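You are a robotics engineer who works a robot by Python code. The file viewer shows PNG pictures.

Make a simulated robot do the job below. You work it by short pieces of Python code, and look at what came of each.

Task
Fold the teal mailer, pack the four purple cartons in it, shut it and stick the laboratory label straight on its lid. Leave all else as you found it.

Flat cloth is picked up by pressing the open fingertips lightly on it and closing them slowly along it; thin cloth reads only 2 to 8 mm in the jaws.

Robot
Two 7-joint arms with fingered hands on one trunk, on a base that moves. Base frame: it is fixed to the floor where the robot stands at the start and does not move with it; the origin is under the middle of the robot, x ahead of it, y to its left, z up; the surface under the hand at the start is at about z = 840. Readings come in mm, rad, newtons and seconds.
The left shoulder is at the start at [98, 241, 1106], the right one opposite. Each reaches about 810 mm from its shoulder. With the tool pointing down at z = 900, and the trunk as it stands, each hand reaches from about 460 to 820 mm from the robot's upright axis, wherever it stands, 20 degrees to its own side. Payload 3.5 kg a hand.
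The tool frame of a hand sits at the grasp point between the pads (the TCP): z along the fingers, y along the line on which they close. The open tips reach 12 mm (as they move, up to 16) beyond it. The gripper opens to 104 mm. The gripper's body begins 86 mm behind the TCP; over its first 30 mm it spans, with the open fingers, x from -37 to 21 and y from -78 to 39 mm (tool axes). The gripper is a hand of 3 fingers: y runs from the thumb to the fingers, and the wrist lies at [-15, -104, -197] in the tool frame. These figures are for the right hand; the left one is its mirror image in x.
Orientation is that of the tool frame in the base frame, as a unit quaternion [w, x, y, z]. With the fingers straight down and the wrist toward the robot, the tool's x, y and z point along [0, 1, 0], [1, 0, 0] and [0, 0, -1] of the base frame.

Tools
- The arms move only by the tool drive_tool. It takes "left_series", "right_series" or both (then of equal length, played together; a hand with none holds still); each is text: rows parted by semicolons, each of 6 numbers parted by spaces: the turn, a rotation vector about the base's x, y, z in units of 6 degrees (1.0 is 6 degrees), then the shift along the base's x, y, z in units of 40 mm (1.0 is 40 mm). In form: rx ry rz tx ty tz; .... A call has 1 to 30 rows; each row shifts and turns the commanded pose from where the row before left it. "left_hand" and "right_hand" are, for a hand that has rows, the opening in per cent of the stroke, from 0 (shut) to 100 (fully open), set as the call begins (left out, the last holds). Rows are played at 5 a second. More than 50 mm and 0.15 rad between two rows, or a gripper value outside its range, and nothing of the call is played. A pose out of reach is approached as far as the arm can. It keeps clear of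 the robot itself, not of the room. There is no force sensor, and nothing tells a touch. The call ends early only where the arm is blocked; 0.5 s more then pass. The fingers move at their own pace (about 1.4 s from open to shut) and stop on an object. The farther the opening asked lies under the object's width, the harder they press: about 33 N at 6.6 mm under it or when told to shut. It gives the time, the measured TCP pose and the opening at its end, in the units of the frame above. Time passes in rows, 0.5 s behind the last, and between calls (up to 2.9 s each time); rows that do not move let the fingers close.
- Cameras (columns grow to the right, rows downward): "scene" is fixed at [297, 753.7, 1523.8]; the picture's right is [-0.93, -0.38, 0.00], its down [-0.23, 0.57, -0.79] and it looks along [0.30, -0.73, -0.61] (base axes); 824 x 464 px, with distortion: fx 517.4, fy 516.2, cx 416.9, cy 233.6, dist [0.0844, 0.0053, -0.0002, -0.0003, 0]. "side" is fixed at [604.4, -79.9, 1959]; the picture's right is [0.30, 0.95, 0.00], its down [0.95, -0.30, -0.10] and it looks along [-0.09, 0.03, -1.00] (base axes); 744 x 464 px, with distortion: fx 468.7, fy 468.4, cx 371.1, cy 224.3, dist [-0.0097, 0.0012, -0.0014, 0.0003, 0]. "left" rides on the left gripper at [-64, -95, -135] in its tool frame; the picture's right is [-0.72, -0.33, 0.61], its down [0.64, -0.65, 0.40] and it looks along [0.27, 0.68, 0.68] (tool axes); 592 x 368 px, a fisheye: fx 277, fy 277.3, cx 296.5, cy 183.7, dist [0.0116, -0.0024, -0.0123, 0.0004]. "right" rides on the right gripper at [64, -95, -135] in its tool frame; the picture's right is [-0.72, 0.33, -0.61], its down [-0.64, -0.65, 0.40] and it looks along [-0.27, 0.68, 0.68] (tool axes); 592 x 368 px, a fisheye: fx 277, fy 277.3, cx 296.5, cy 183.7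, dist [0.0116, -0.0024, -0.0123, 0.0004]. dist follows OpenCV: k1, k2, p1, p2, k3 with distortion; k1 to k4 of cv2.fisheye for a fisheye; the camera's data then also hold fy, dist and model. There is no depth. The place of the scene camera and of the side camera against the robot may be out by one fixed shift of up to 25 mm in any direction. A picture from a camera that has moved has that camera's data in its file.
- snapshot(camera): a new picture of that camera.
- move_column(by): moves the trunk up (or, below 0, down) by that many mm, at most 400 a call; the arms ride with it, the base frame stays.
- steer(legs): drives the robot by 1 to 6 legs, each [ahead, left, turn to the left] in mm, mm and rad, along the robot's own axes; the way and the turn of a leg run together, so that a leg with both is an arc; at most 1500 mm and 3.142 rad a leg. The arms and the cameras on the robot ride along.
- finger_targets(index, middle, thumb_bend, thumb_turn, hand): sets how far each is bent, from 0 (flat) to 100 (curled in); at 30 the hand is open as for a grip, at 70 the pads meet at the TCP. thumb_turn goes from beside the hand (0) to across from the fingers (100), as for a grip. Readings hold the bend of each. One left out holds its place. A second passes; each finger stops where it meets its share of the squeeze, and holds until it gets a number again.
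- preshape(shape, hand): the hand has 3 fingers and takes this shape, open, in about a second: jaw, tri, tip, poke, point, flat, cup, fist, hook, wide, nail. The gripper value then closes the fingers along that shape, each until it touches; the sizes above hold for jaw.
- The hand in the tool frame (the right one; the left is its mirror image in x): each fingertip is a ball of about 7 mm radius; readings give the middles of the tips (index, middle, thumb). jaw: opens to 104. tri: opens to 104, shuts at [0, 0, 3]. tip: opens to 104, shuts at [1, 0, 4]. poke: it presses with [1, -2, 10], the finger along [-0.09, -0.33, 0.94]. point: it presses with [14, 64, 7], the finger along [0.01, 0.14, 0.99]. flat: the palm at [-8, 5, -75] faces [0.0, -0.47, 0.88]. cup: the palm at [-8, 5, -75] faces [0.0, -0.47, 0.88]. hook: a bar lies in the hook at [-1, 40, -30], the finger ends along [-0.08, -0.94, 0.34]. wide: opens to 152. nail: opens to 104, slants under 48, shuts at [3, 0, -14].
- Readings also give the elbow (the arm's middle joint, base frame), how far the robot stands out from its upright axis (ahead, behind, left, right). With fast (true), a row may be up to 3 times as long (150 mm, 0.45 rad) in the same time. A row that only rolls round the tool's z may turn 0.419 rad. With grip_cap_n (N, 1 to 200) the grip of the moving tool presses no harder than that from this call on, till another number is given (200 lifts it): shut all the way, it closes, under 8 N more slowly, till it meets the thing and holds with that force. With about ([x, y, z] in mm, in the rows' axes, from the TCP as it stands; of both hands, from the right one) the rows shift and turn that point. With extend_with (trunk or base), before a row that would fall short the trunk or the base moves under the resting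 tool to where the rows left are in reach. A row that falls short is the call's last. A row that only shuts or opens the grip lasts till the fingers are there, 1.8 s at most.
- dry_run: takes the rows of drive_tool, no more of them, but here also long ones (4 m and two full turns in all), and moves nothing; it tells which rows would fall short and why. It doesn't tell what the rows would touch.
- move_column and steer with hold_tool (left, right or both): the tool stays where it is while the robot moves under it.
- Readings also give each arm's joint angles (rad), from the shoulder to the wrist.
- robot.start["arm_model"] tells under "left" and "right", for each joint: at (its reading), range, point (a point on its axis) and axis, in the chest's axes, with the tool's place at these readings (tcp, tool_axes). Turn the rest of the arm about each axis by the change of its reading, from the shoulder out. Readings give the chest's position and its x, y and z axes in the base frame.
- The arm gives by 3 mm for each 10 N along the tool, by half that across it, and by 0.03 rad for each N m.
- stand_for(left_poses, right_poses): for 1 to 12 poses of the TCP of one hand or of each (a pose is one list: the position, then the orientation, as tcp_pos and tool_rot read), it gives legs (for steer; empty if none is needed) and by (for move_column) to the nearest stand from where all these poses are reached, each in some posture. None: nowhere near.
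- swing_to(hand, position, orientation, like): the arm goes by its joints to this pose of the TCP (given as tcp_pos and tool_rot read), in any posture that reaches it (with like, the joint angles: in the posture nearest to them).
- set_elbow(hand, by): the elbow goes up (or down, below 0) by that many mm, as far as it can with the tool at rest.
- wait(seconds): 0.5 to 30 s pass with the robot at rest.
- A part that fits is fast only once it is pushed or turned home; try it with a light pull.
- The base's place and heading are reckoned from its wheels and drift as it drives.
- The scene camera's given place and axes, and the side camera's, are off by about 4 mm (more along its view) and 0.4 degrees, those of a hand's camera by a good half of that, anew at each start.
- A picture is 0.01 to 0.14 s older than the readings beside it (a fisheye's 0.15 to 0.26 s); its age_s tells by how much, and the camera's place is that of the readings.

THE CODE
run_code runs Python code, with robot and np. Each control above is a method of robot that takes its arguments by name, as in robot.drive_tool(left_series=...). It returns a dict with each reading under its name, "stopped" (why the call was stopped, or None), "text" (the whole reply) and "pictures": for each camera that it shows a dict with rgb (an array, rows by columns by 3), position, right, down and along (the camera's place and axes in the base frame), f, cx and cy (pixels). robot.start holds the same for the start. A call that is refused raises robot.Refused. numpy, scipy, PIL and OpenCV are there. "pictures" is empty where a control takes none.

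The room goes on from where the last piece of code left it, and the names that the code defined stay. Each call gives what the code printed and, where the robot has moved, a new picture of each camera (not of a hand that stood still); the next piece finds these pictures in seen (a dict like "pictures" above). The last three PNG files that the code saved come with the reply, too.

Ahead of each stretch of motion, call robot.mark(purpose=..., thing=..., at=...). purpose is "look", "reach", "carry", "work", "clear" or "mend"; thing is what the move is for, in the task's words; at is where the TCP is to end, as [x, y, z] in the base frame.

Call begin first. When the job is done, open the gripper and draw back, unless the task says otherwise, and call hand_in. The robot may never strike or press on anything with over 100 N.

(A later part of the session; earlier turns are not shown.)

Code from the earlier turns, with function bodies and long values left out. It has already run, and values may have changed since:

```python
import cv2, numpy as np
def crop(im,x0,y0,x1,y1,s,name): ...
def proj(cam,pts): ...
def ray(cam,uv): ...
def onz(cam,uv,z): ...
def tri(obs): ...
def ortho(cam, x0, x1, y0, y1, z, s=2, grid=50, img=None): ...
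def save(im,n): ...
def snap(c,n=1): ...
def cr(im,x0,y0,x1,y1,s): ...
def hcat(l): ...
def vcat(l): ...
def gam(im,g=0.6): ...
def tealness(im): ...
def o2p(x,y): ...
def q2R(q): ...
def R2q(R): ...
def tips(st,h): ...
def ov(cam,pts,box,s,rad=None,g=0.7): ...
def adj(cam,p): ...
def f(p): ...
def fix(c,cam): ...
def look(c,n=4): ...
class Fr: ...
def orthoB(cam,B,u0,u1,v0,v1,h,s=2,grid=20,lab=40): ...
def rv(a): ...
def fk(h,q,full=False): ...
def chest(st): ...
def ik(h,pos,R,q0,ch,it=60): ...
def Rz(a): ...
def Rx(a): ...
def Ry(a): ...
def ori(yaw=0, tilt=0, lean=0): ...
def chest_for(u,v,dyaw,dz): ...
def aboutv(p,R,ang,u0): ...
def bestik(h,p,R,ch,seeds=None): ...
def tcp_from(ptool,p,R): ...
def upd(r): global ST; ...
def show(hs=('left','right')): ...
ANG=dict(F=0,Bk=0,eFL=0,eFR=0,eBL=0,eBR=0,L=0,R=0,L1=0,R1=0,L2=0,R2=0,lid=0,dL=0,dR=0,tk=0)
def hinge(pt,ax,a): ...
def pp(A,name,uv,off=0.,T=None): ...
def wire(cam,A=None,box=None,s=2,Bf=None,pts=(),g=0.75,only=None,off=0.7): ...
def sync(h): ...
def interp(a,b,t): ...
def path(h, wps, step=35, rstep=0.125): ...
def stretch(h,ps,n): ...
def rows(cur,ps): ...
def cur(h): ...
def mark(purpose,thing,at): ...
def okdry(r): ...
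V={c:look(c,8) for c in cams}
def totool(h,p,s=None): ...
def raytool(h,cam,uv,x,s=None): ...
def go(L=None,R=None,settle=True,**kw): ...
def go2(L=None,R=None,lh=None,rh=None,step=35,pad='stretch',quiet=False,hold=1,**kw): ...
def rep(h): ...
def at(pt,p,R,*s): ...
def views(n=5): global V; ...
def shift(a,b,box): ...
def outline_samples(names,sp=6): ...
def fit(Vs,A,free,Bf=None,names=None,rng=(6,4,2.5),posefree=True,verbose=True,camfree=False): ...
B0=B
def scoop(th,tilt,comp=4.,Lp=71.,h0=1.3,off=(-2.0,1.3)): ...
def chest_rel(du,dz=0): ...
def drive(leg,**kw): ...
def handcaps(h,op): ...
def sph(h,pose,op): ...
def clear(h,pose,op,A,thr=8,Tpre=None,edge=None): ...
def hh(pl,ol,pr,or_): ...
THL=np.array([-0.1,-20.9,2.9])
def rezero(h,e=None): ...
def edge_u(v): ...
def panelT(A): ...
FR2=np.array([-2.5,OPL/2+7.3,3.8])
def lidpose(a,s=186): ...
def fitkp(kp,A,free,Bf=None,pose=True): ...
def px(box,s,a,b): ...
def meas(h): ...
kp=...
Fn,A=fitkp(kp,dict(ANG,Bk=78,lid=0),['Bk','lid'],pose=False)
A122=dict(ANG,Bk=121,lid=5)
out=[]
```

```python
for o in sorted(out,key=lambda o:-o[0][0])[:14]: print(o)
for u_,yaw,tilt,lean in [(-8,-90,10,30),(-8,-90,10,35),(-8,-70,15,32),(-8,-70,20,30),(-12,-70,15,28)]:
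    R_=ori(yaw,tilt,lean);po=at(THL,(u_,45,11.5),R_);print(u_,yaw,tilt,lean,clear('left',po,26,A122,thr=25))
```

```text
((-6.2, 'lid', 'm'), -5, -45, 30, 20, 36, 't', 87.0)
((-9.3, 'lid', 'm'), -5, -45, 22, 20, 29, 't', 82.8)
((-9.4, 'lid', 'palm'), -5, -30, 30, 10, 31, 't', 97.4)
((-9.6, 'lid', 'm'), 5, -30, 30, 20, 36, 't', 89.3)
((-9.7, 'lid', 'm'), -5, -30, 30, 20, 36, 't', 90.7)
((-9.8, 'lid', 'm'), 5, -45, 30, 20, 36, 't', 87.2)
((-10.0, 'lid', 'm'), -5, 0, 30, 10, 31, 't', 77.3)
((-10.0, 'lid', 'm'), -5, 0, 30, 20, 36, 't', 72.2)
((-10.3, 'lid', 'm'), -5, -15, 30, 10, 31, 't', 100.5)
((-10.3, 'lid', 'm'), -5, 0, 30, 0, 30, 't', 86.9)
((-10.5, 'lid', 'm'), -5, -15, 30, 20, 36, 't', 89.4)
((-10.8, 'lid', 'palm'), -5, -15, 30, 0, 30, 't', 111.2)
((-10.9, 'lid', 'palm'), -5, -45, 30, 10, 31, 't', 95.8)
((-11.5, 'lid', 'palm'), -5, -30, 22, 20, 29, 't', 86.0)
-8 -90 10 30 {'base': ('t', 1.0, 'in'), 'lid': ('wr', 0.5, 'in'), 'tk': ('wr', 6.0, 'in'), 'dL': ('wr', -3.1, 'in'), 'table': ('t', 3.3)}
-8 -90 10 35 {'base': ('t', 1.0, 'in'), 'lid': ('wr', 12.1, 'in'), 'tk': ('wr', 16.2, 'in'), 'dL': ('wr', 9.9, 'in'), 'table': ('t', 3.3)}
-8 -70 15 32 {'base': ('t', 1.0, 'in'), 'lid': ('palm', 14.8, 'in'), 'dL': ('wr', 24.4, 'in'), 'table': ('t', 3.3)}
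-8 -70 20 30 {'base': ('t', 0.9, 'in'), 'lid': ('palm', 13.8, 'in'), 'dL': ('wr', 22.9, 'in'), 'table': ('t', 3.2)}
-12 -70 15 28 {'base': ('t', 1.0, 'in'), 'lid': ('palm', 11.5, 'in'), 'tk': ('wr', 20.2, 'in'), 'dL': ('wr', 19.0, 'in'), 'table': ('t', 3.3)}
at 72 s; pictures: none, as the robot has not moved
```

```python
Rh2=ori(-70,17,27);pL,RL=cur('left')
Lw=[(pL+[-2,0,16],RL,8),at(THL,(-10,45,19),Rh2,20),at(THL,(-10,45,5),Rh2,6)]
W=[lidpose(a) for a in (86,94,102,109,115,120,123.5)]
pe,Re=lidpose(88)
W2=[lidpose(a) for a in (116,106,96,88)]+[(pe+[3,-40,0],Re),(pe+[0,-95,5],Re)]
r=go(Lw,W+W2,dry=True)
if okdry(r):
    mark('reach','floor of the teal mailer',Lw[-1][0]);go(Lw,hold=0)
    mark('work','back wall of the teal mailer',W[-1][0])
    go(R=W);V1=views()
    mark('clear','back wall of the teal mailer',W2[-1][0])
    go(R=W2);views()
    for nm,VV,Ag in (('a',V1,dict(ANG,Bk=120,lid=5)),('b',V,dict(ANG,Bk=90,lid=0))):
        save(hcat([wire(VV['scene'],Ag,box=(540,90,760,370),s=3),wire(VV['side'],Ag,box=(180,20,420,220),s=3.5)]),nm+'.png')
```

```text
dry 16 rows: every row is in reach
left fingertips at the last pose, as now bent (base frame): [[236.0, -153.0, 851.0], [249.0, -145.0, 860.0], [224.0, -114.0, 844.0]]
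right fingertips at the last pose, as now bent (base frame): [[370.0, -326.0, 968.0], [367.0, -323.0, 952.0], [291.0, -353.0, 975.0]]
left err [-1.2 -1.   4.4] [ 0.3 -0.  -0.2] fkerr [-2.  -1.2  4.9] ft [[-6.1, 20.3, 3.8], [11.1, 20.1, 2.6], [2.1, -19.3, 2.3]]
left tcp [-8.4 24.7 17.4] open 27.1 tips [[-7.5, 3.2, 16.6], [6.2, 8.7, 25.4], [-9.3, 43.3, 11.5]] q [0.703, 0.525, -1.133, 1.976, 0.278, -0.799, -0.007]
right err [ 0.8 -0.5 -0.8] [ 0.2 -0.5 -0.2] fkerr [-0.1 -0.3 -0.4] ft [[6.6, 41.2, 4.1], [-11.5, 40.6, 4.1], [-0.4, -41.4, 3.6]]
right tcp [ -22.2 -107.6   96.4] open 68.4 tips [[16.7, -99.7, 110.1], [18.7, -97.2, 92.3], [-63.1, -108.8, 89.7]] q [0.297, 0.206, 0.066, 1.33, 1.984, -1.297, -0.169]
right err [ 0.9 -0.4 -1.4] [-0.2 -0.7 -0.1] fkerr [-0.2 -1.8 -1.5] ft [[5.6, 42.4, 4.6], [-11.5, 40.6, 4.1], [-0.4, -41.4, 3.6]]
right tcp [  46.6 -202.5  127.1] open 68.4 tips [[88.8, -193.9, 127.0], [84.2, -191.7, 110.6], [5.6, -203.8, 133.6]] q [0.586, 0.386, 0.047, 1.016, 1.96, -1.372, 0.18]
at 78 s; pictures: scene, right, left, side, a.png, b.png
```

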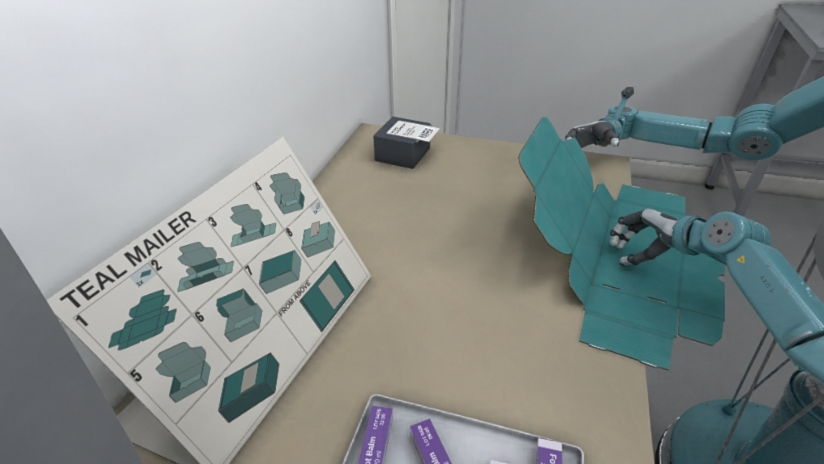

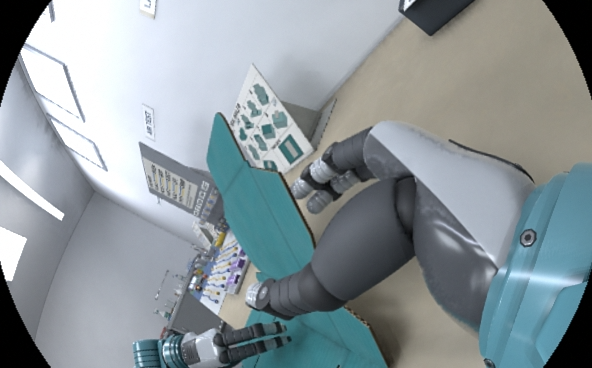

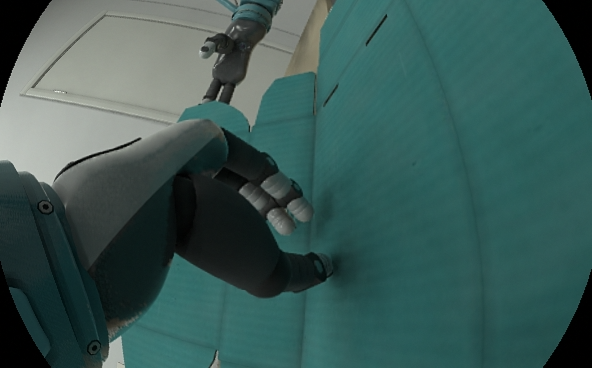

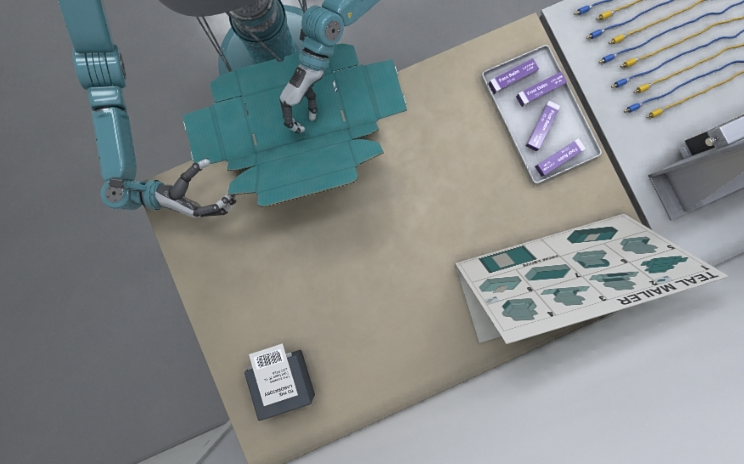

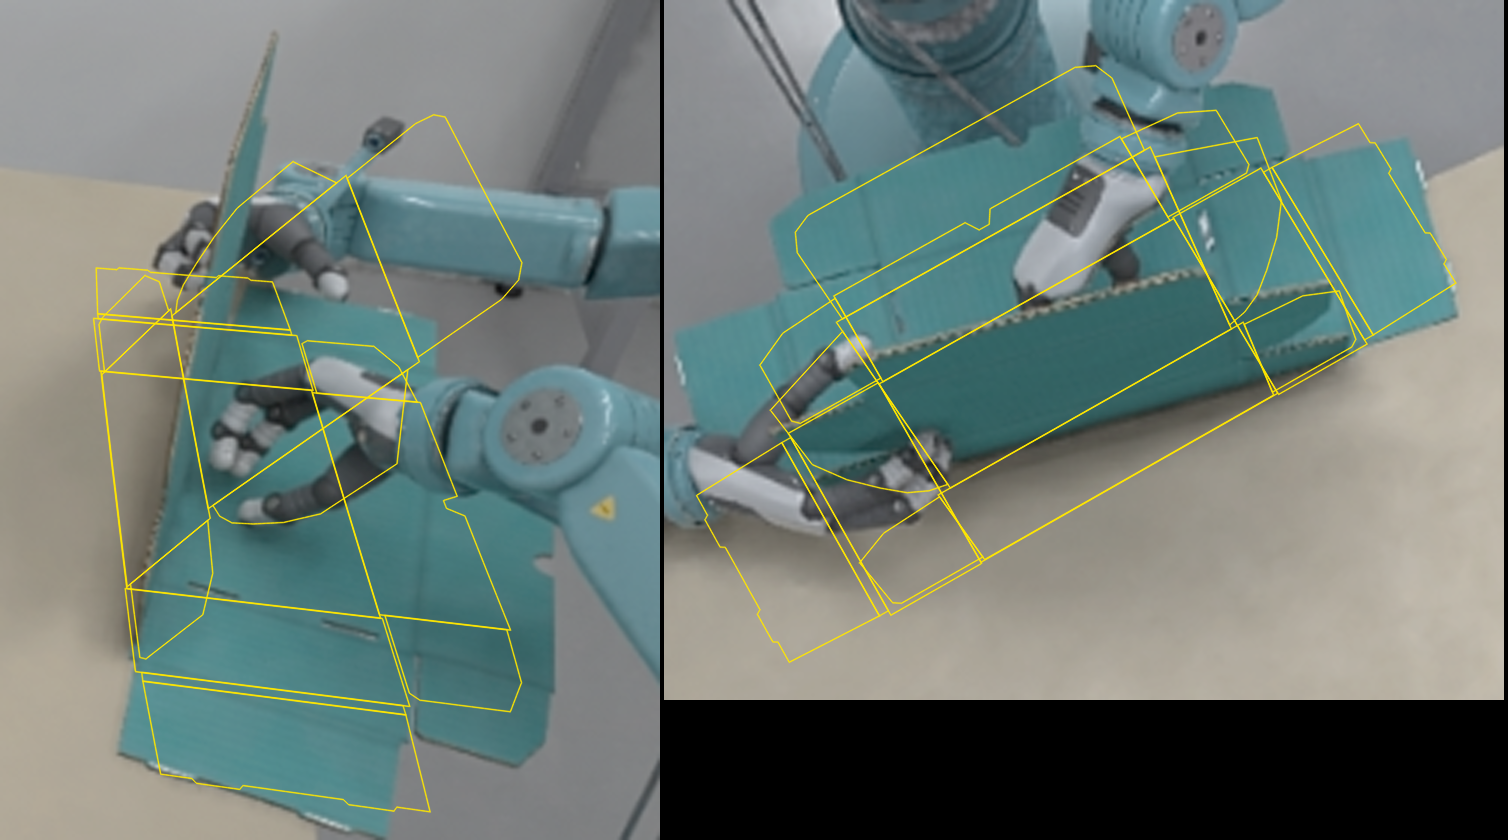

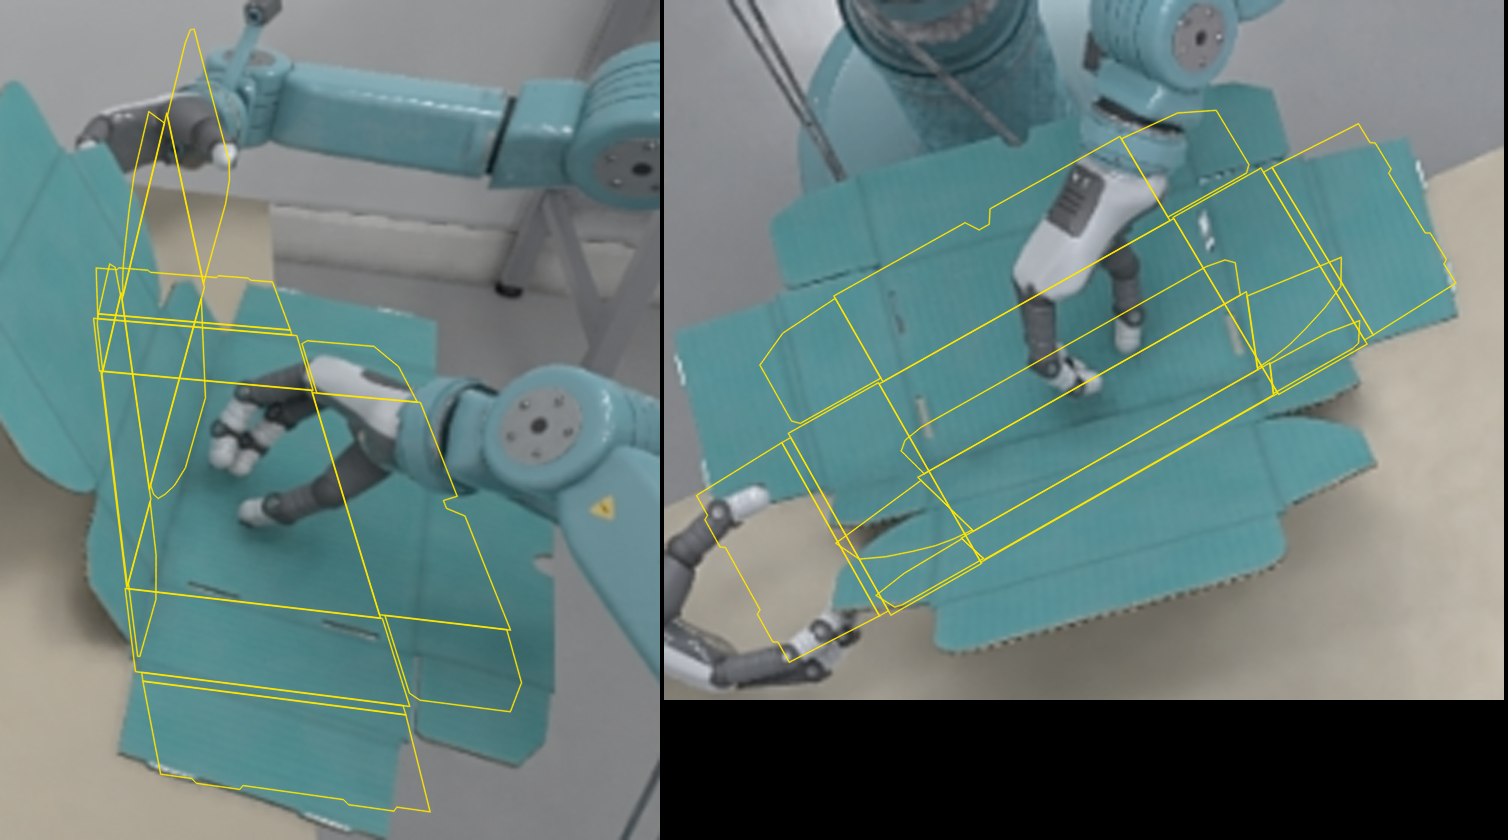

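```python
b5=(664,0)
def pS(a,b): return px((180,20),3.5,a-664,b)
kp=[('side','L2',(-67,264),pS(1408,138)),('side','L2',(67,264),pS(1458,316)),('side','R2',(-67,-264),pS(675,331)),('side','F',(-134,0),pS(1018,142)),('side','dL',(257,167.5),pS(1377,462)),('side','dR',(257,-167.5),pS(831,607)),('side','tk',(351,0),pS(1110,607)),('scene','L2',(67,264),px((540,90),3,118,753))]
Fn,A=fitkp(kp,dict(ANG,Bk=58,lid=0),['Bk'])
Fn,A=fit({c:V[c] for c in('side','scene')},A,['Bk','lid','P'],Bf=Fn,rng=(6,4,2.5))
B=Fn;EDGE=edge_u(0);print(B0.l(B.o),B.yaw,[round(edge_u(v),1) for v in (-264,-117,0,117,264)])
show()
save(hcat([wire(V['scene'],A,box=(500,90,760,390),s=3),wire(V['side'],A,box=(170,20,420,220),s=3.5)]),'a.png')
```

```text
shift [-45.3  15.6] dyaw -15.1 {'Bk': 51.9} [-0.5, 0.0, -0.1, 0.2, -0.1, -0.4, 0.3, 0.7, -0.6, 0.0, 0.0, -0.0, 0.5, -0.1, 0.0, 0.3]
shift [-44.8  14.8] dyaw -14.9 {'Bk': 51.4, 'lid': 0.5, 'P': 0.0} {'side': (128, [-0.0, 0.0, 0.0]), 'scene': (117, [0.0, -0.0, 0.0])} rms 0.47
[-332.04037788   22.81579463    0.        ] -2.3484310742248993 [np.float64(48.2), np.float64(25.3), np.float64(7.1), np.float64(-11.1), np.float64(-34.0)]
left tcp [35.  19.5 20.2] open 26.0 tips [[41.4, -1.1, 19.4], [53.2, 7.8, 28.3], [27.8, 37.9, 12.1]] q [0.71, 0.524, -1.133, 1.976, 0.279, -0.798, -0.01]
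right tcp [ 144.3 -186.5  127.1] open 68.4 tips [[182.8, -167.4, 127.0], [177.7, -166.4, 110.6], [105.0, -198.4, 133.6]] q [0.586, 0.386, 0.047, 1.016, 1.96, -1.372, 0.18]
at 78 s; pictures: a.png
```

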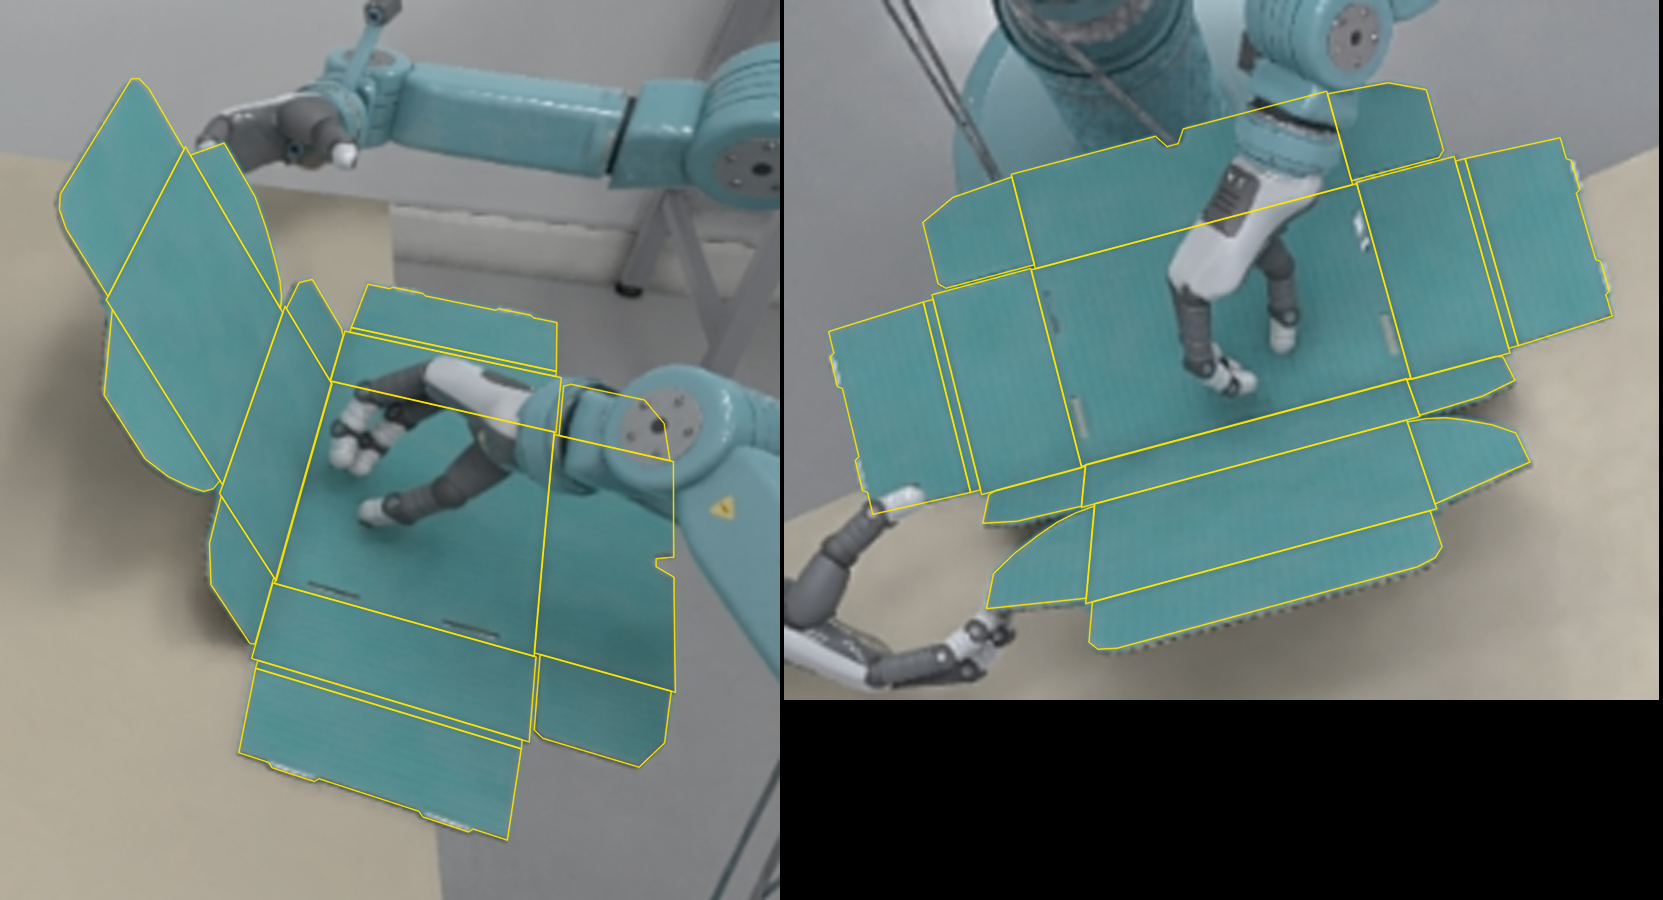

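```python
ANG.update(Bk=51.5,lid=0.5);Bnow=B
Bt=Fr(*B0.w([-288,20,0])[:2],6.4)
def inB(Ba,p_,Bb): return Bb.l(Ba.w(p_))
eL=inB(Bnow,(-68.5,228,0),Bt);eR=inB(Bnow,(-68.5,-228,0),Bt);print(eL,eR,inB(Bnow,(-126,182,0),Bt),inB(Bnow,(-126,-182,0),Bt))
B=Bt;EDGE=edge_u(0)
def clearB(h,pose,op,A,Bb,**kw):
    R_=Bb.R.T@B.R;return clear(h,(Bb.l(B.w(pose[0])),R_@pose[1]),op,A,edge=-1e4,**kw)
ML=np.array([11.1,20.1,2.6]);MR2=np.array([-11.3,41,4.3])
RLb=ori(-90,0);RRb=ori(5,25,35)
pL,RL=cur('left');pR,RR=cur('right')
Lw=[(pL+[-8,3,30],RL,15),at(ML,(-60,170,55),ori(-85,5,8)),at(ML,(eL[0]-22,eL[1]-14,22),RLb,25),at(ML,(eL[0]-22,eL[1]-14,-6),RLb,15)]
Rw=[(pR+[-25,-30,0],RR),at(MR2,(eR[0]-24,eR[1],35),RRb),at(MR2,(eR[0]-24,eR[1],-4),RRb,15)]
Lw2=[at(ML,(-76.5,214,-6),RLb,10)];Rw2=[at(MR2,(-76.5,-228,-4),RRb,10)]
for h,W,op in (('left',Lw,26),('right',Rw,68)):
    for p_ in path(h,W):
        c_=clearB(h,(B.l(p_[0]),B.R.T@p_[1]),op,ANG,Bnow,thr=9)
        c_.pop('table',None)
        if c_: print(h,B.l(p_[0]).round(),c_)
print(clear('left',Lw2[0],26,ANG,thr=12),clear('right',Rw2[0],68,ANG,thr=12))
r=go(Lw+Lw2,Rw+Rw2,dry=True)
```

```text
[-77.07031268 238.50489753   0.        ] [-146.42623547 -212.18985058    0.        ] [-140.89776984  201.78561496    0.        ] [-196.26083101 -157.97949099    0.        ]
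left [-10.  19.  23.] {'base': ('t', 4.5, 'in')}
left [-110.  245.   -3.] {'eFL': ('m', 4.4, 'in'), 'L': ('m', 4.8, 'in'), 'L1': ('m', 6.4, 'in'), 'L2': ('m', 6.4, 'in')}
right [  57. -218.  128.] {'dR': ('m', 8.6, 'out')}
{'eFL': ('m', 7.8, 'in'), 'L': ('m', 1.7, 'in'), 'L1': ('m', -1.5, 'in'), 'L2': ('m', -1.9, 'in')} {'R2': ('m', -0.9, 'in')}
dry 26 rows: every row is in reach
left fingertips at the last pose, as now bent (base frame): [[124.0, 54.0, 831.0], [140.0, 56.0, 832.0], [125.0, 96.0, 832.0]]
right fingertips at the last pose, as now bent (base frame): [[187.0, -369.0, 846.0], [189.0, -383.0, 836.0], [109.0, -370.0, 814.0]]
at 78 s; pictures: scene, side
```

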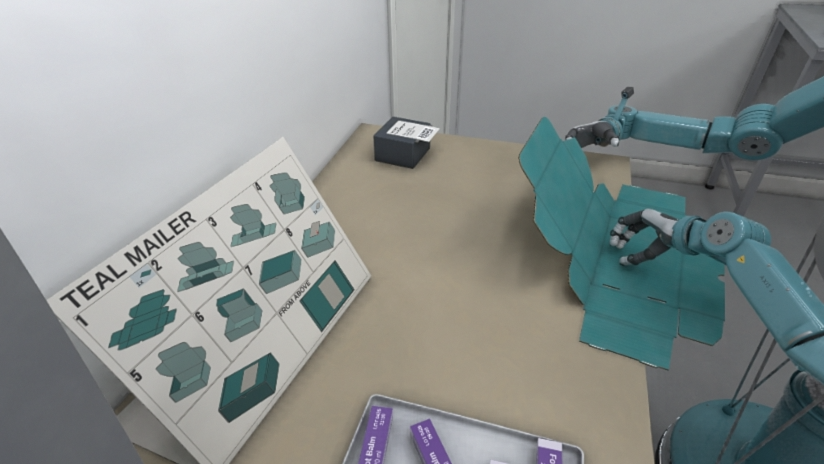

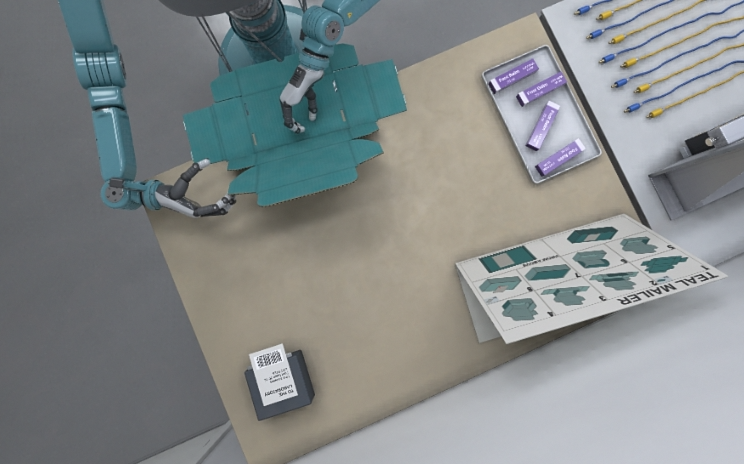

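```python
Lw=Lw[:2]+[at(ML,(eL[0]-25,eL[1]-2,22),RLb,25),at(ML,(eL[0]-25,eL[1]-2,-6),RLb,15)]
Lw2=[at(ML,(-78,230,-6),RLb,10)];Rw2=[at(MR2,(-77.5,-222,-4),RRb,10)]
mark('mend','teal mailer, back onto the table',Rw2[0][0])
go(Lw,Rw,hold=0,quiet=True)
go(Lw2,Rw2)
views()
Fn,A=fit({c:V[c] for c in('side','scene')},ANG,['Bk'],rng=(12,8,6,4,2.5))
save(hcat([wire(V['scene'],A,Bf=Fn,box=(480,90,740,390),s=3),wire(V['side'],A,Bf=Fn,box=(170,20,420,240),s=3.5)]),'a.png')
```

```text
left err [1.1 0.2 0.5] [ 0.1 -0.   0.4] fkerr [ 1.3  0.4 -0.9] ft [[-6.1, 20.3, 3.8], [11.1, 20.1, 2.6], [0.3, -21.1, 3.3]]
left tcp [-88.  250.3  -2.9] open 26.6 tips [[-94.0, 230.0, -6.7], [-76.8, 230.3, -5.5], [-87.9, 271.4, -6.2]] q [0.944, 1.119, -1.223, 1.862, 1.744, -0.955, -1.077]
right err [-1.   0.4 -0.6] [-0.4 -0.1  0.5] fkerr [-1.   1.6 -0.6] ft [[6.4, 40.8, 4.0], [-11.5, 40.6, 4.1], [-0.4, -41.4, 3.6]]
right tcp [-118.8 -208.1   -9.1] open 68.4 tips [[-80.1, -206.9, 5.8], [-78.8, -221.5, -4.5], [-155.7, -200.1, -26.5]] q [-0.522, 0.22, 0.199, 2.208, 1.042, -0.578, -0.164]
shift [ 0.4 -1.3] dyaw 0.27 {'Bk': 36.5} {'side': (168, [0.0, 0.1, 0.0]), 'scene': (174, [-0.0, -0.1, 0.2])} rms 0.51
at 85 s; pictures: scene, right, left, side, a.png
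```

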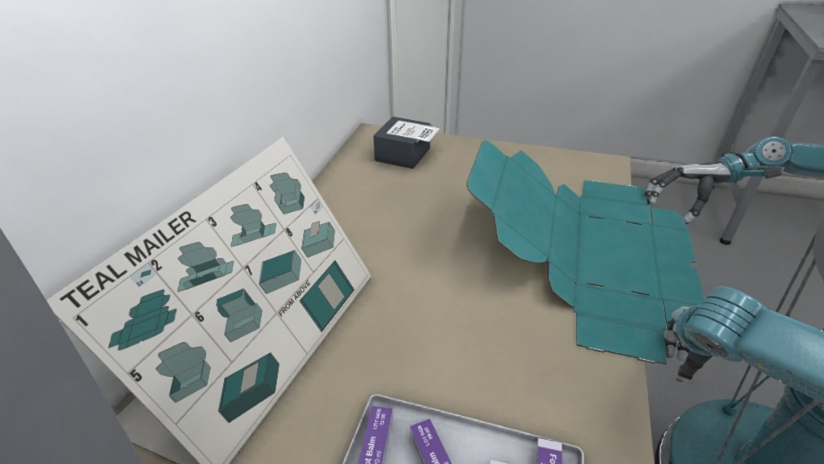

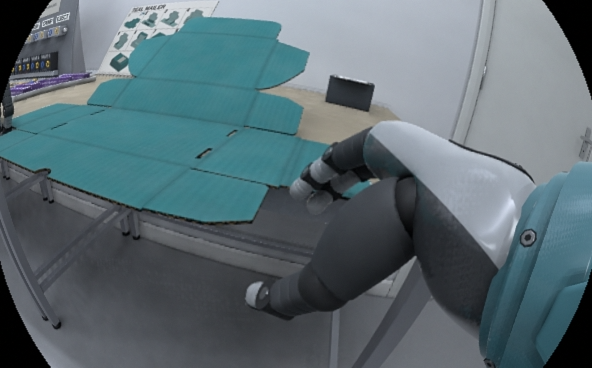

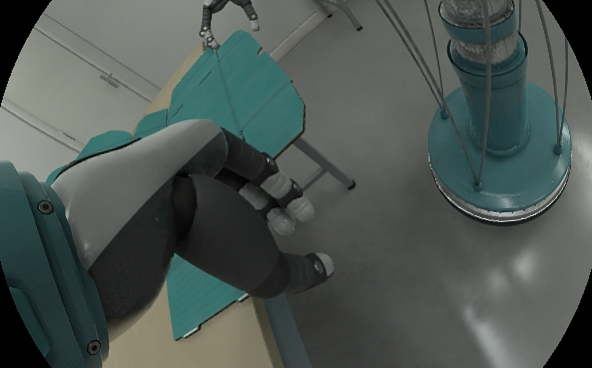

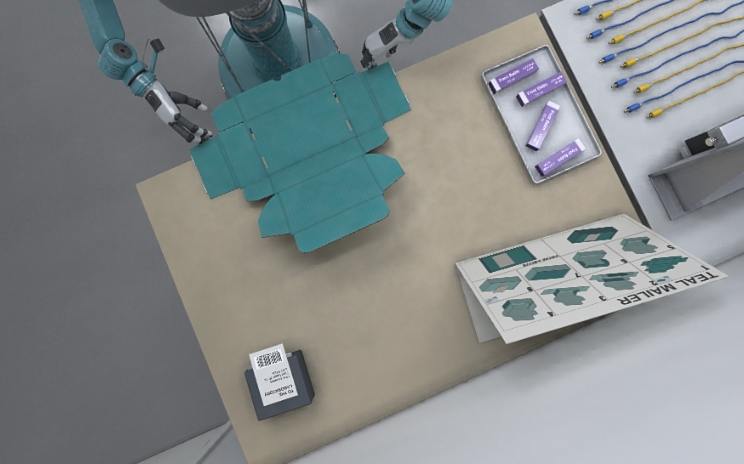

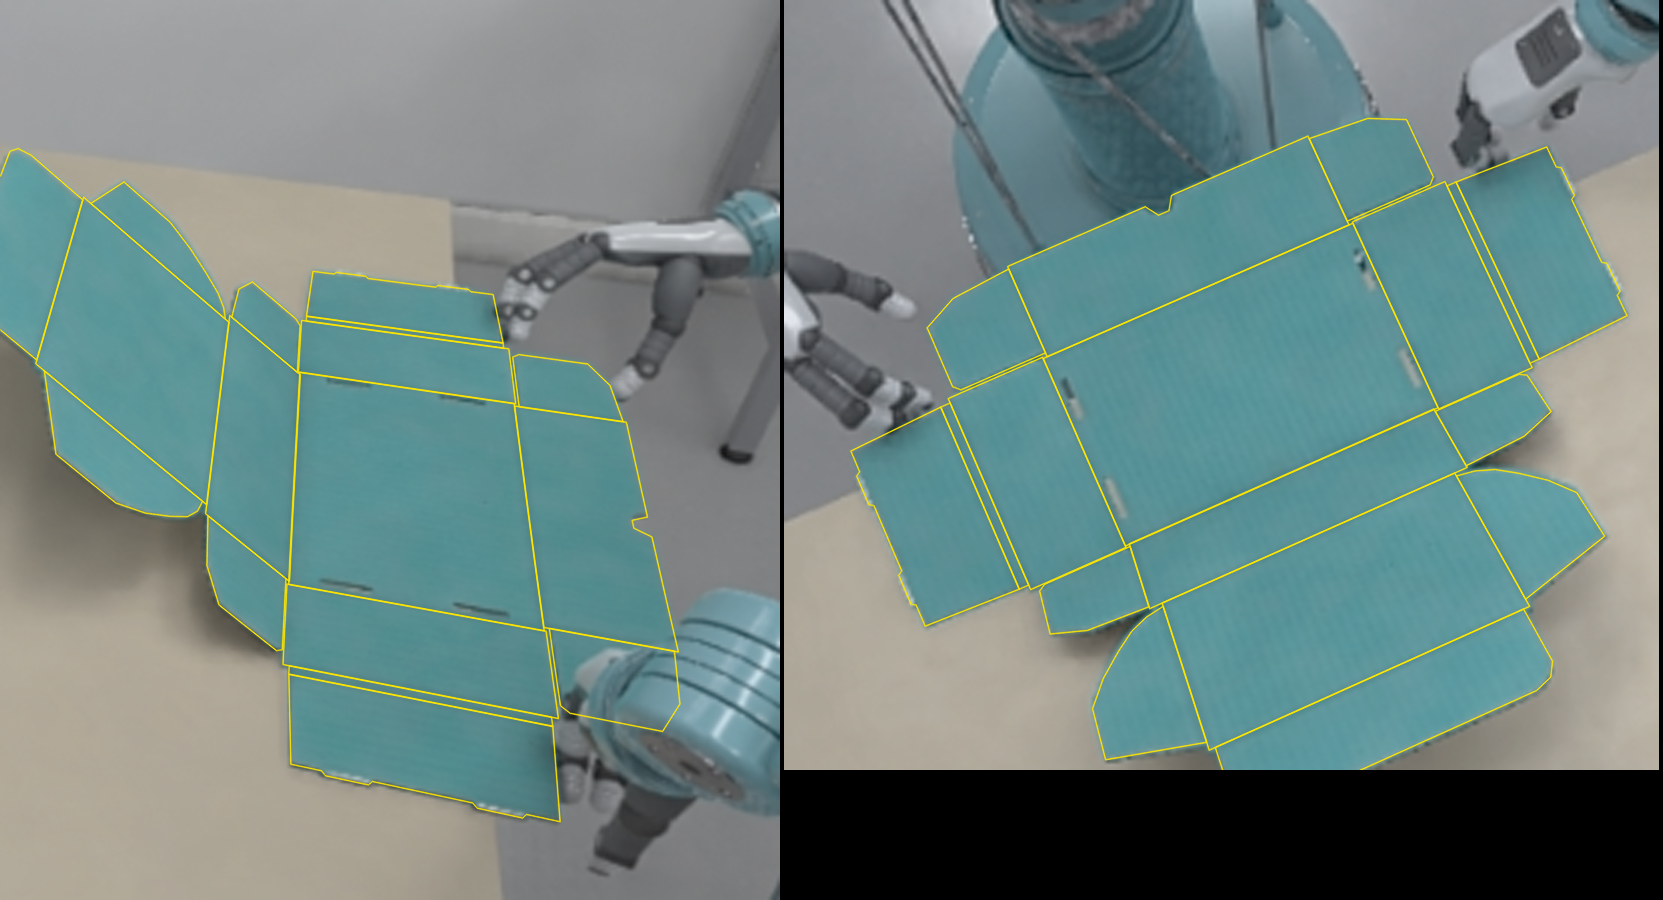

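```python
B=Fn;ANG.update(Bk=36.5,lid=0);EDGE=edge_u(0);print(EDGE)
MLo=np.array([11.1,58.5,4.1]);TLo=np.array([0,-59.2,1.6])
Rh3=ori(6,9,-11)
hold3=at(MLo,(12,218,9.5),Rh3)
print('thumb',(hold3[0]+Rh3@TLo).round(1),'index',(hold3[0]+Rh3@np.array([-5.8,58.5,2.8])).round(1))
def lidpose2(a):
    s=np.interp(a,[40,62,88,120,170],[114,150,240,240,228]);dl=np.interp(a,[40,62,100],[0,3,8])
    v=np.interp(a,[40,62,76,88],[-102,-104,-102,-70])
    A_=dict(ANG,Bk=a,lid=dl,tk=0)
    p_=pp(A_,'lid',(72.5+s,v),-9)
    roll=np.interp(a,[36,90,120,170],[34,92,108,122]);yaw=np.interp(a,[36,62,90,170],[-106,-100,-92,-92]);tilt=np.interp(a,[36,120,170],[-96,-96,-88])
    return at(FR2,p_,Ry(-roll)@ori(yaw,tilt)),A_
for a in (37,50,62,70,76,82,88,100,110,120,135,150,160,168):
    po,A_=lidpose2(a)
    print(a,(po[0]+po[1]@FR2).round(),clear('right',po,68,A_),{k:v for k,v in clear('left',hold3,103,A_,thr=12).items() if k not in('L','L1','L2','table','eFL')},hh(hold3,103,po,68)[2])
print(clear('left',hold3,103,ANG))
```

```text
-37.42843988540919
thumb [-102.5  191.9   -4. ] index [ 13.5 201.7  14. ]
37 [ 169. -102.   63.] {'lid': ('m', 0.0, 'out'), 'eBR': ('palm', 1.3, 'in'), 'dR': ('i', -1.7, 'out')} {} 324.7
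50 [ 162. -103.   97.] {'lid': ('m', -0.0, 'out'), 'dR': ('i', -3.4, 'out')} {} 329.4
62 [ 147. -104.  132.] {'lid': ('m', -0.1, 'out'), 'dR': ('i', -4.3, 'out')} {} 320.1
70 [ 135. -103.  169.] {'lid': ('m', -0.2, 'out'), 'dR': ('i', -4.2, 'out')} {} 311.6
76 [ 119. -102.  195.] {'lid': ('m', -0.3, 'out'), 'tk': ('i', 3.2, 'out'), 'dR': ('m', 0.9, 'out')} {} 303.5
82 [ 97. -86. 220.] {'lid': ('m', -0.3, 'out'), 'tk': ('m', 0.1, 'out'), 'dR': ('palm', -1.4, 'in')} {} 282.4
88 [ 71. -70. 242.] {'tk': ('m', -0.4, 'out')} {} 260.1
100 [ 17. -70. 235.] {'tk': ('m', -1.3, 'out')} {} 231.0
110 [-23. -70. 222.] {'tk': ('m', -1.9, 'out')} {} 213.7
120 [-60. -70. 202.] {'tk': ('m', -2.6, 'out')} {} 202.1
135 [-104.  -70.  159.] {'lid': ('m', 6.2, 'out'), 'tk': ('m', -4.0, 'out')} {} 195.4
150 [-136.  -70.  106.] {'lid': ('m', 1.5, 'out'), 'tk': ('m', -5.3, 'out'), 'dR': ('m', 5.0, 'out')} {} 191.2
160 [-148.  -70.   68.] {'lid': ('m', -1.3, 'out'), 'tk': ('m', -6.1, 'out'), 'dR': ('m', 1.4, 'out')} {} 197.6
168 [-153.  -70.   37.] {'lid': ('m', -3.3, 'out'), 'tk': ('m', -6.6, 'out'), 'eFR': ('palm', 6.6, 'in'), 'dR': ('m', -1.1, 'out')} {'eBL': ('i', 12.0, 'in')} 207.9
{'eFL': ('t', 1.0, 'out'), 'L1': ('i', 5.5, 'in'), 'L2': ('m', 0.6, 'in'), 'table': ('m', 2.9)}
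at 85 s; pictures: none, as the robot has not moved
```

```python
pL,RL=cur('left');pR,RR=cur('right')
hp=hold3[0]
Lw=[(pL+[-12,3,8],RL,15),(pL+[-5,0,45],ori(-70,3,-2)),(hp+[0,7,30],Rh3),(hp+[0,6,6],Rh3,12),(hp+[0,1,0],Rh3,4),(hp+[0,1,-9],Rh3,3)]
p0,R0=lidpose(32);
Rw=[(pR+[-14,0,6],RR,15),(pR+[0,-10,60],RR),(p0+[-40,-100,12],R0),(p0+[-8,-78,0],R0)]
W=[(p0,R0,20)]+[lidpose2(a)[0] for a in (39,46,53,59,64,68,72,76,79)]
po,_=lidpose2(82);W+=[(po[0]+[0,-10,0],po[1])]+[lidpose2(a)[0] for a in (85,88,93,98,103,108,113,118)]
W3=[lidpose2(a)[0] for a in (123,128,133,138,143,148,153,158,162,166,169)]
for h,W_,op in (('left',Lw[:-1],103),('right',Rw+W[:1],68)):
    for p_ in path(h,W_):
        c_=clear(h,(B.l(p_[0]),B.R.T@p_[1]),op,ANG,thr=4)
        if c_: print(h,B.l(p_[0]).round(),c_)
r=go(Lw,Rw+W+W3,dry=True)
```

```text
left [-45. 204.  10.] {'eFL': ('t', 3.6, 'out'), 'L2': ('m', 3.6, 'in')}
left [-45. 201.   7.] {'eFL': ('t', 2.0, 'out'), 'L2': ('m', 0.6, 'in'), 'table': ('m', 2.9)}
right [ 153. -114.   90.] {'eBR': ('palm', 1.3, 'out')}
dry 57 rows: every row is in reach
left fingertips at the last pose, as now bent (base frame): [[194.0, 44.0, 837.0], [190.0, 60.0, 834.0], [153.0, 40.0, 830.0]]
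right fingertips at the last pose, as now bent (base frame): [[90.0, -237.0, 880.0], [99.0, -236.0, 865.0], [24.0, -243.0, 830.0]]
at 85 s; pictures: scene, side
```

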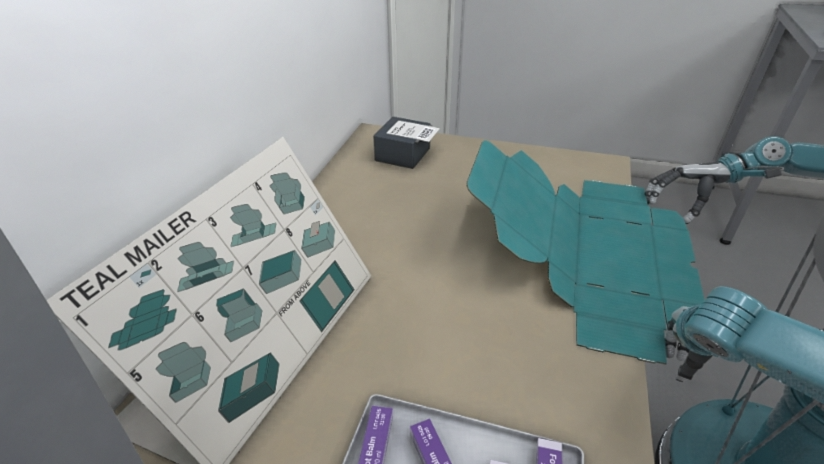

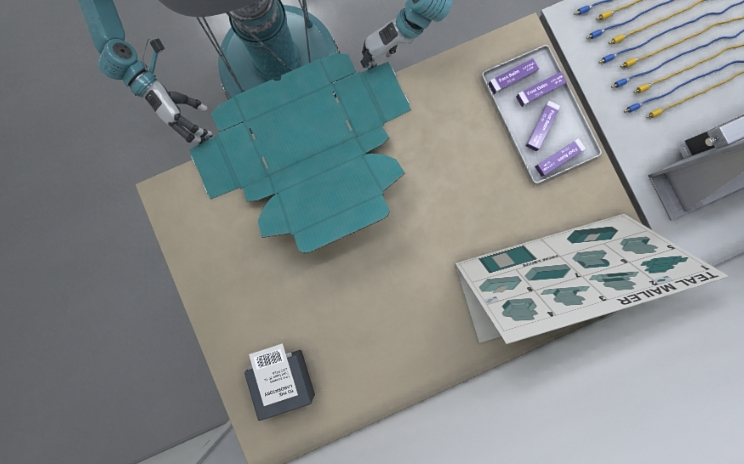

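```python
p1=p0+[4,-3,0];W[0]=(p1,R0,20)
mark('reach','lid and back wall of the teal mailer',p1)
go(Lw,Rw,lh=100,hold=0)
mark('work','back wall of the teal mailer',W[-1][0])
go(R=W);rep('left');views()
Ag=dict(ANG,Bk=118,lid=8)
Fn,A=fit({c:V[c] for c in('side','scene')},Ag,['Bk','lid','tk'],rng=(8,6,4,2.5))
save(hcat([wire(V['scene'],A,Bf=Fn,box=(540,90,800,390),s=3),wire(V['side'],A,Bf=Fn,box=(170,0,420,220),s=3.5)]),'a.png')
```

```text
left err [ 3.4 -0.   6.5] [-0.1 -2.3  0.2] fkerr [3.4 0.3 7.1] ft [[-6.1, 58.3, 3.0], [11.8, 59.7, 3.0], [-0.3, -59.9, 1.3]]
left tcp [-41.5 201.    4.1] open 95.9 tips [[16.4, 202.5, 13.6], [16.0, 220.2, 10.4], [-99.4, 192.4, -8.6]] q [0.52, 0.916, -1.042, 2.26, -0.012, -1.22, 1.48]
right err [-0.1 -0.6 -0.5] [-0.2 -0.3  0. ] fkerr [-0.9 -0.7 -0.5] ft [[6.4, 40.8, 4.0], [-11.5, 40.6, 4.1], [-0.4, -41.4, 3.6]]
right tcp [ 145.  -192.3   89.4] open 68.4 tips [[172.7, -187.4, 58.9], [157.9, -182.2, 50.3], [123.5, -191.7, 124.9]] q [0.712, 0.222, 0.225, 1.011, 1.257, -1.381, 1.155]
right err [ 1.9  0.1 -0.9] [-0.1 -0.6 -0.3] fkerr [ 1.7  0.3 -1.3] ft [[6.4, 40.8, 4.0], [-11.5, 40.6, 4.1], [-0.4, -41.4, 3.6]]
right tcp [-90.5 -78.1 196.1] open 68.2 tips [[-54.2, -70.2, 214.5], [-49.0, -69.6, 197.4], [-130.0, -78.6, 183.2]] q [-0.035, 0.23, 0.063, 2.105, 1.791, -0.969, 0.084]
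left err [3.8 0.  6.8] [-0.2 -2.2  0. ] fkerr [ 3.2 -0.   6.8] ft [[-6.1, 58.3, 3.0], [11.6, 60.7, 4.2], [-0.3, -59.9, 1.3]]
left tcp [-41.1 201.1   4.4] open 96.0 tips [[16.8, 202.4, 13.9], [17.7, 219.8, 9.7], [-99.0, 192.6, -8.2]] q [0.52, 0.918, -1.042, 2.26, -0.009, -1.215, 1.478]
shift [-0.4 -0.2] dyaw -0.26 {'Bk': 117.9, 'lid': 7.2, 'tk': -2.2} {'side': (165, [-0.0, 0.1, -0.0]), 'scene': (174, [0.0, -0.1, 0.1])} rms 0.5
at 97 s; pictures: scene, right, left, side, a.png
```

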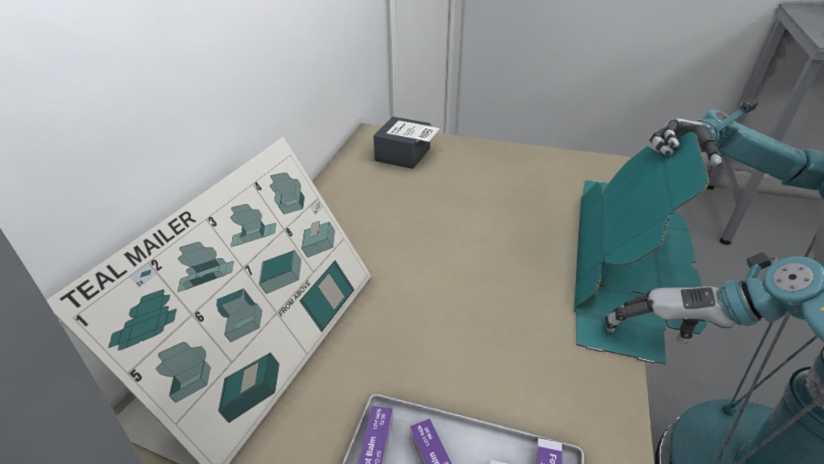

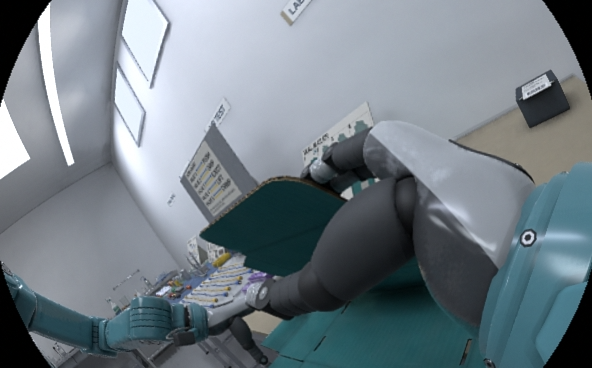

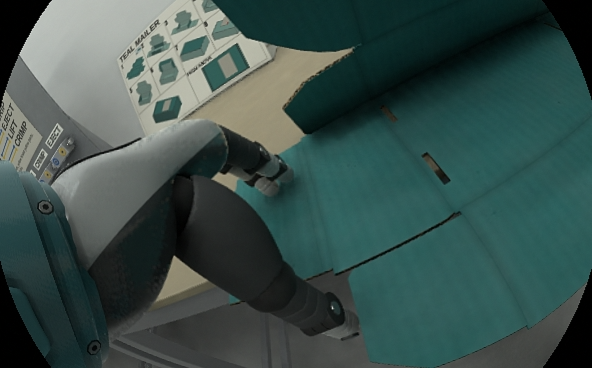

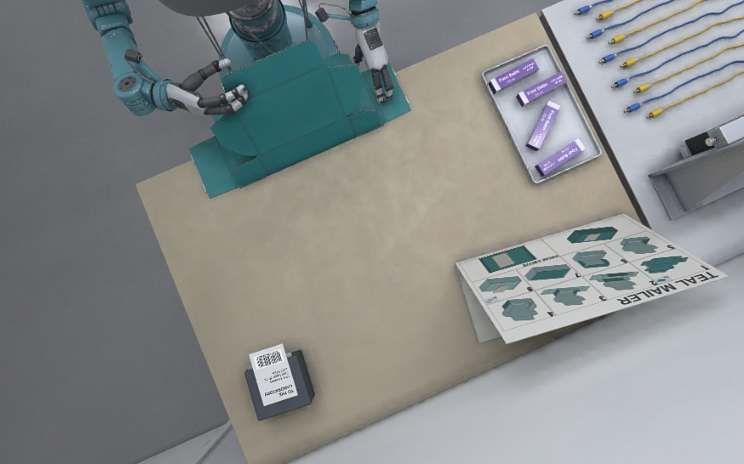

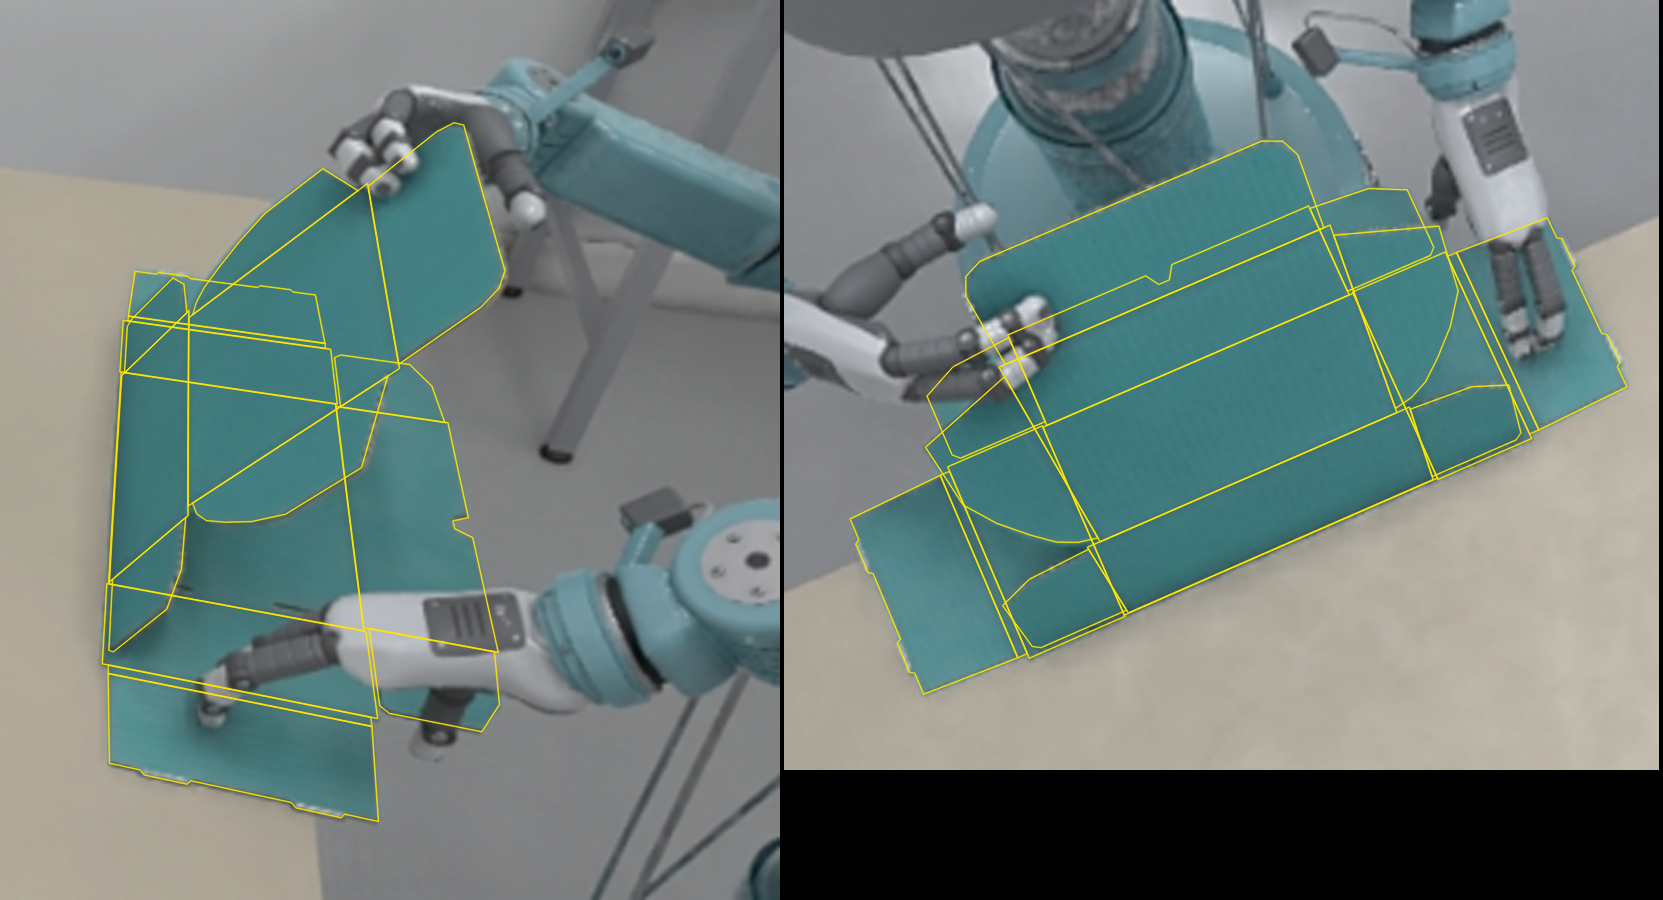

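```python
B=Fn
mark('work','back wall of the teal mailer',W3[-3][0])
go(R=W3[:-2]);views()
Ag=dict(ANG,Bk=163,lid=8)
Fn,A=fit({c:V[c] for c in('side','scene')},Ag,['Bk','lid','tk'],rng=(8,6,4,2.5))
save(hcat([wire(V['scene'],A,Bf=Fn,box=(540,120,800,390),s=3),wire(V['left'],A,Bf=Fn,box=(200,0,592,368),s=2)]),'a.png')
```

```text
right err [-0.6  0.2 -0.4] [ 0.2 -0.5 -0.1] fkerr [ 0.6 -0.2  0.7] ft [[6.4, 40.8, 4.0], [-11.5, 40.6, 4.1], [-0.4, -41.4, 3.6]]
right tcp [-187.7  -73.1   41.5] open 68.1 tips [[-155.7, -70.0, 67.7], [-146.8, -69.2, 52.2], [-223.3, -68.9, 20.4]] q [-0.34, 0.204, -0.054, 1.703, 2.34, -1.126, -1.018]
shift [-1.4  0.1] dyaw -0.24 {'Bk': -102.8, 'lid': -3.5, 'tk': 0.0} {'side': (321, [-1.2, 0.0, 0.0]), 'scene': (247, [1.2, -0.0, 0.0])} rms 1.28
at 100 s; pictures: scene, right, side, a.png
```

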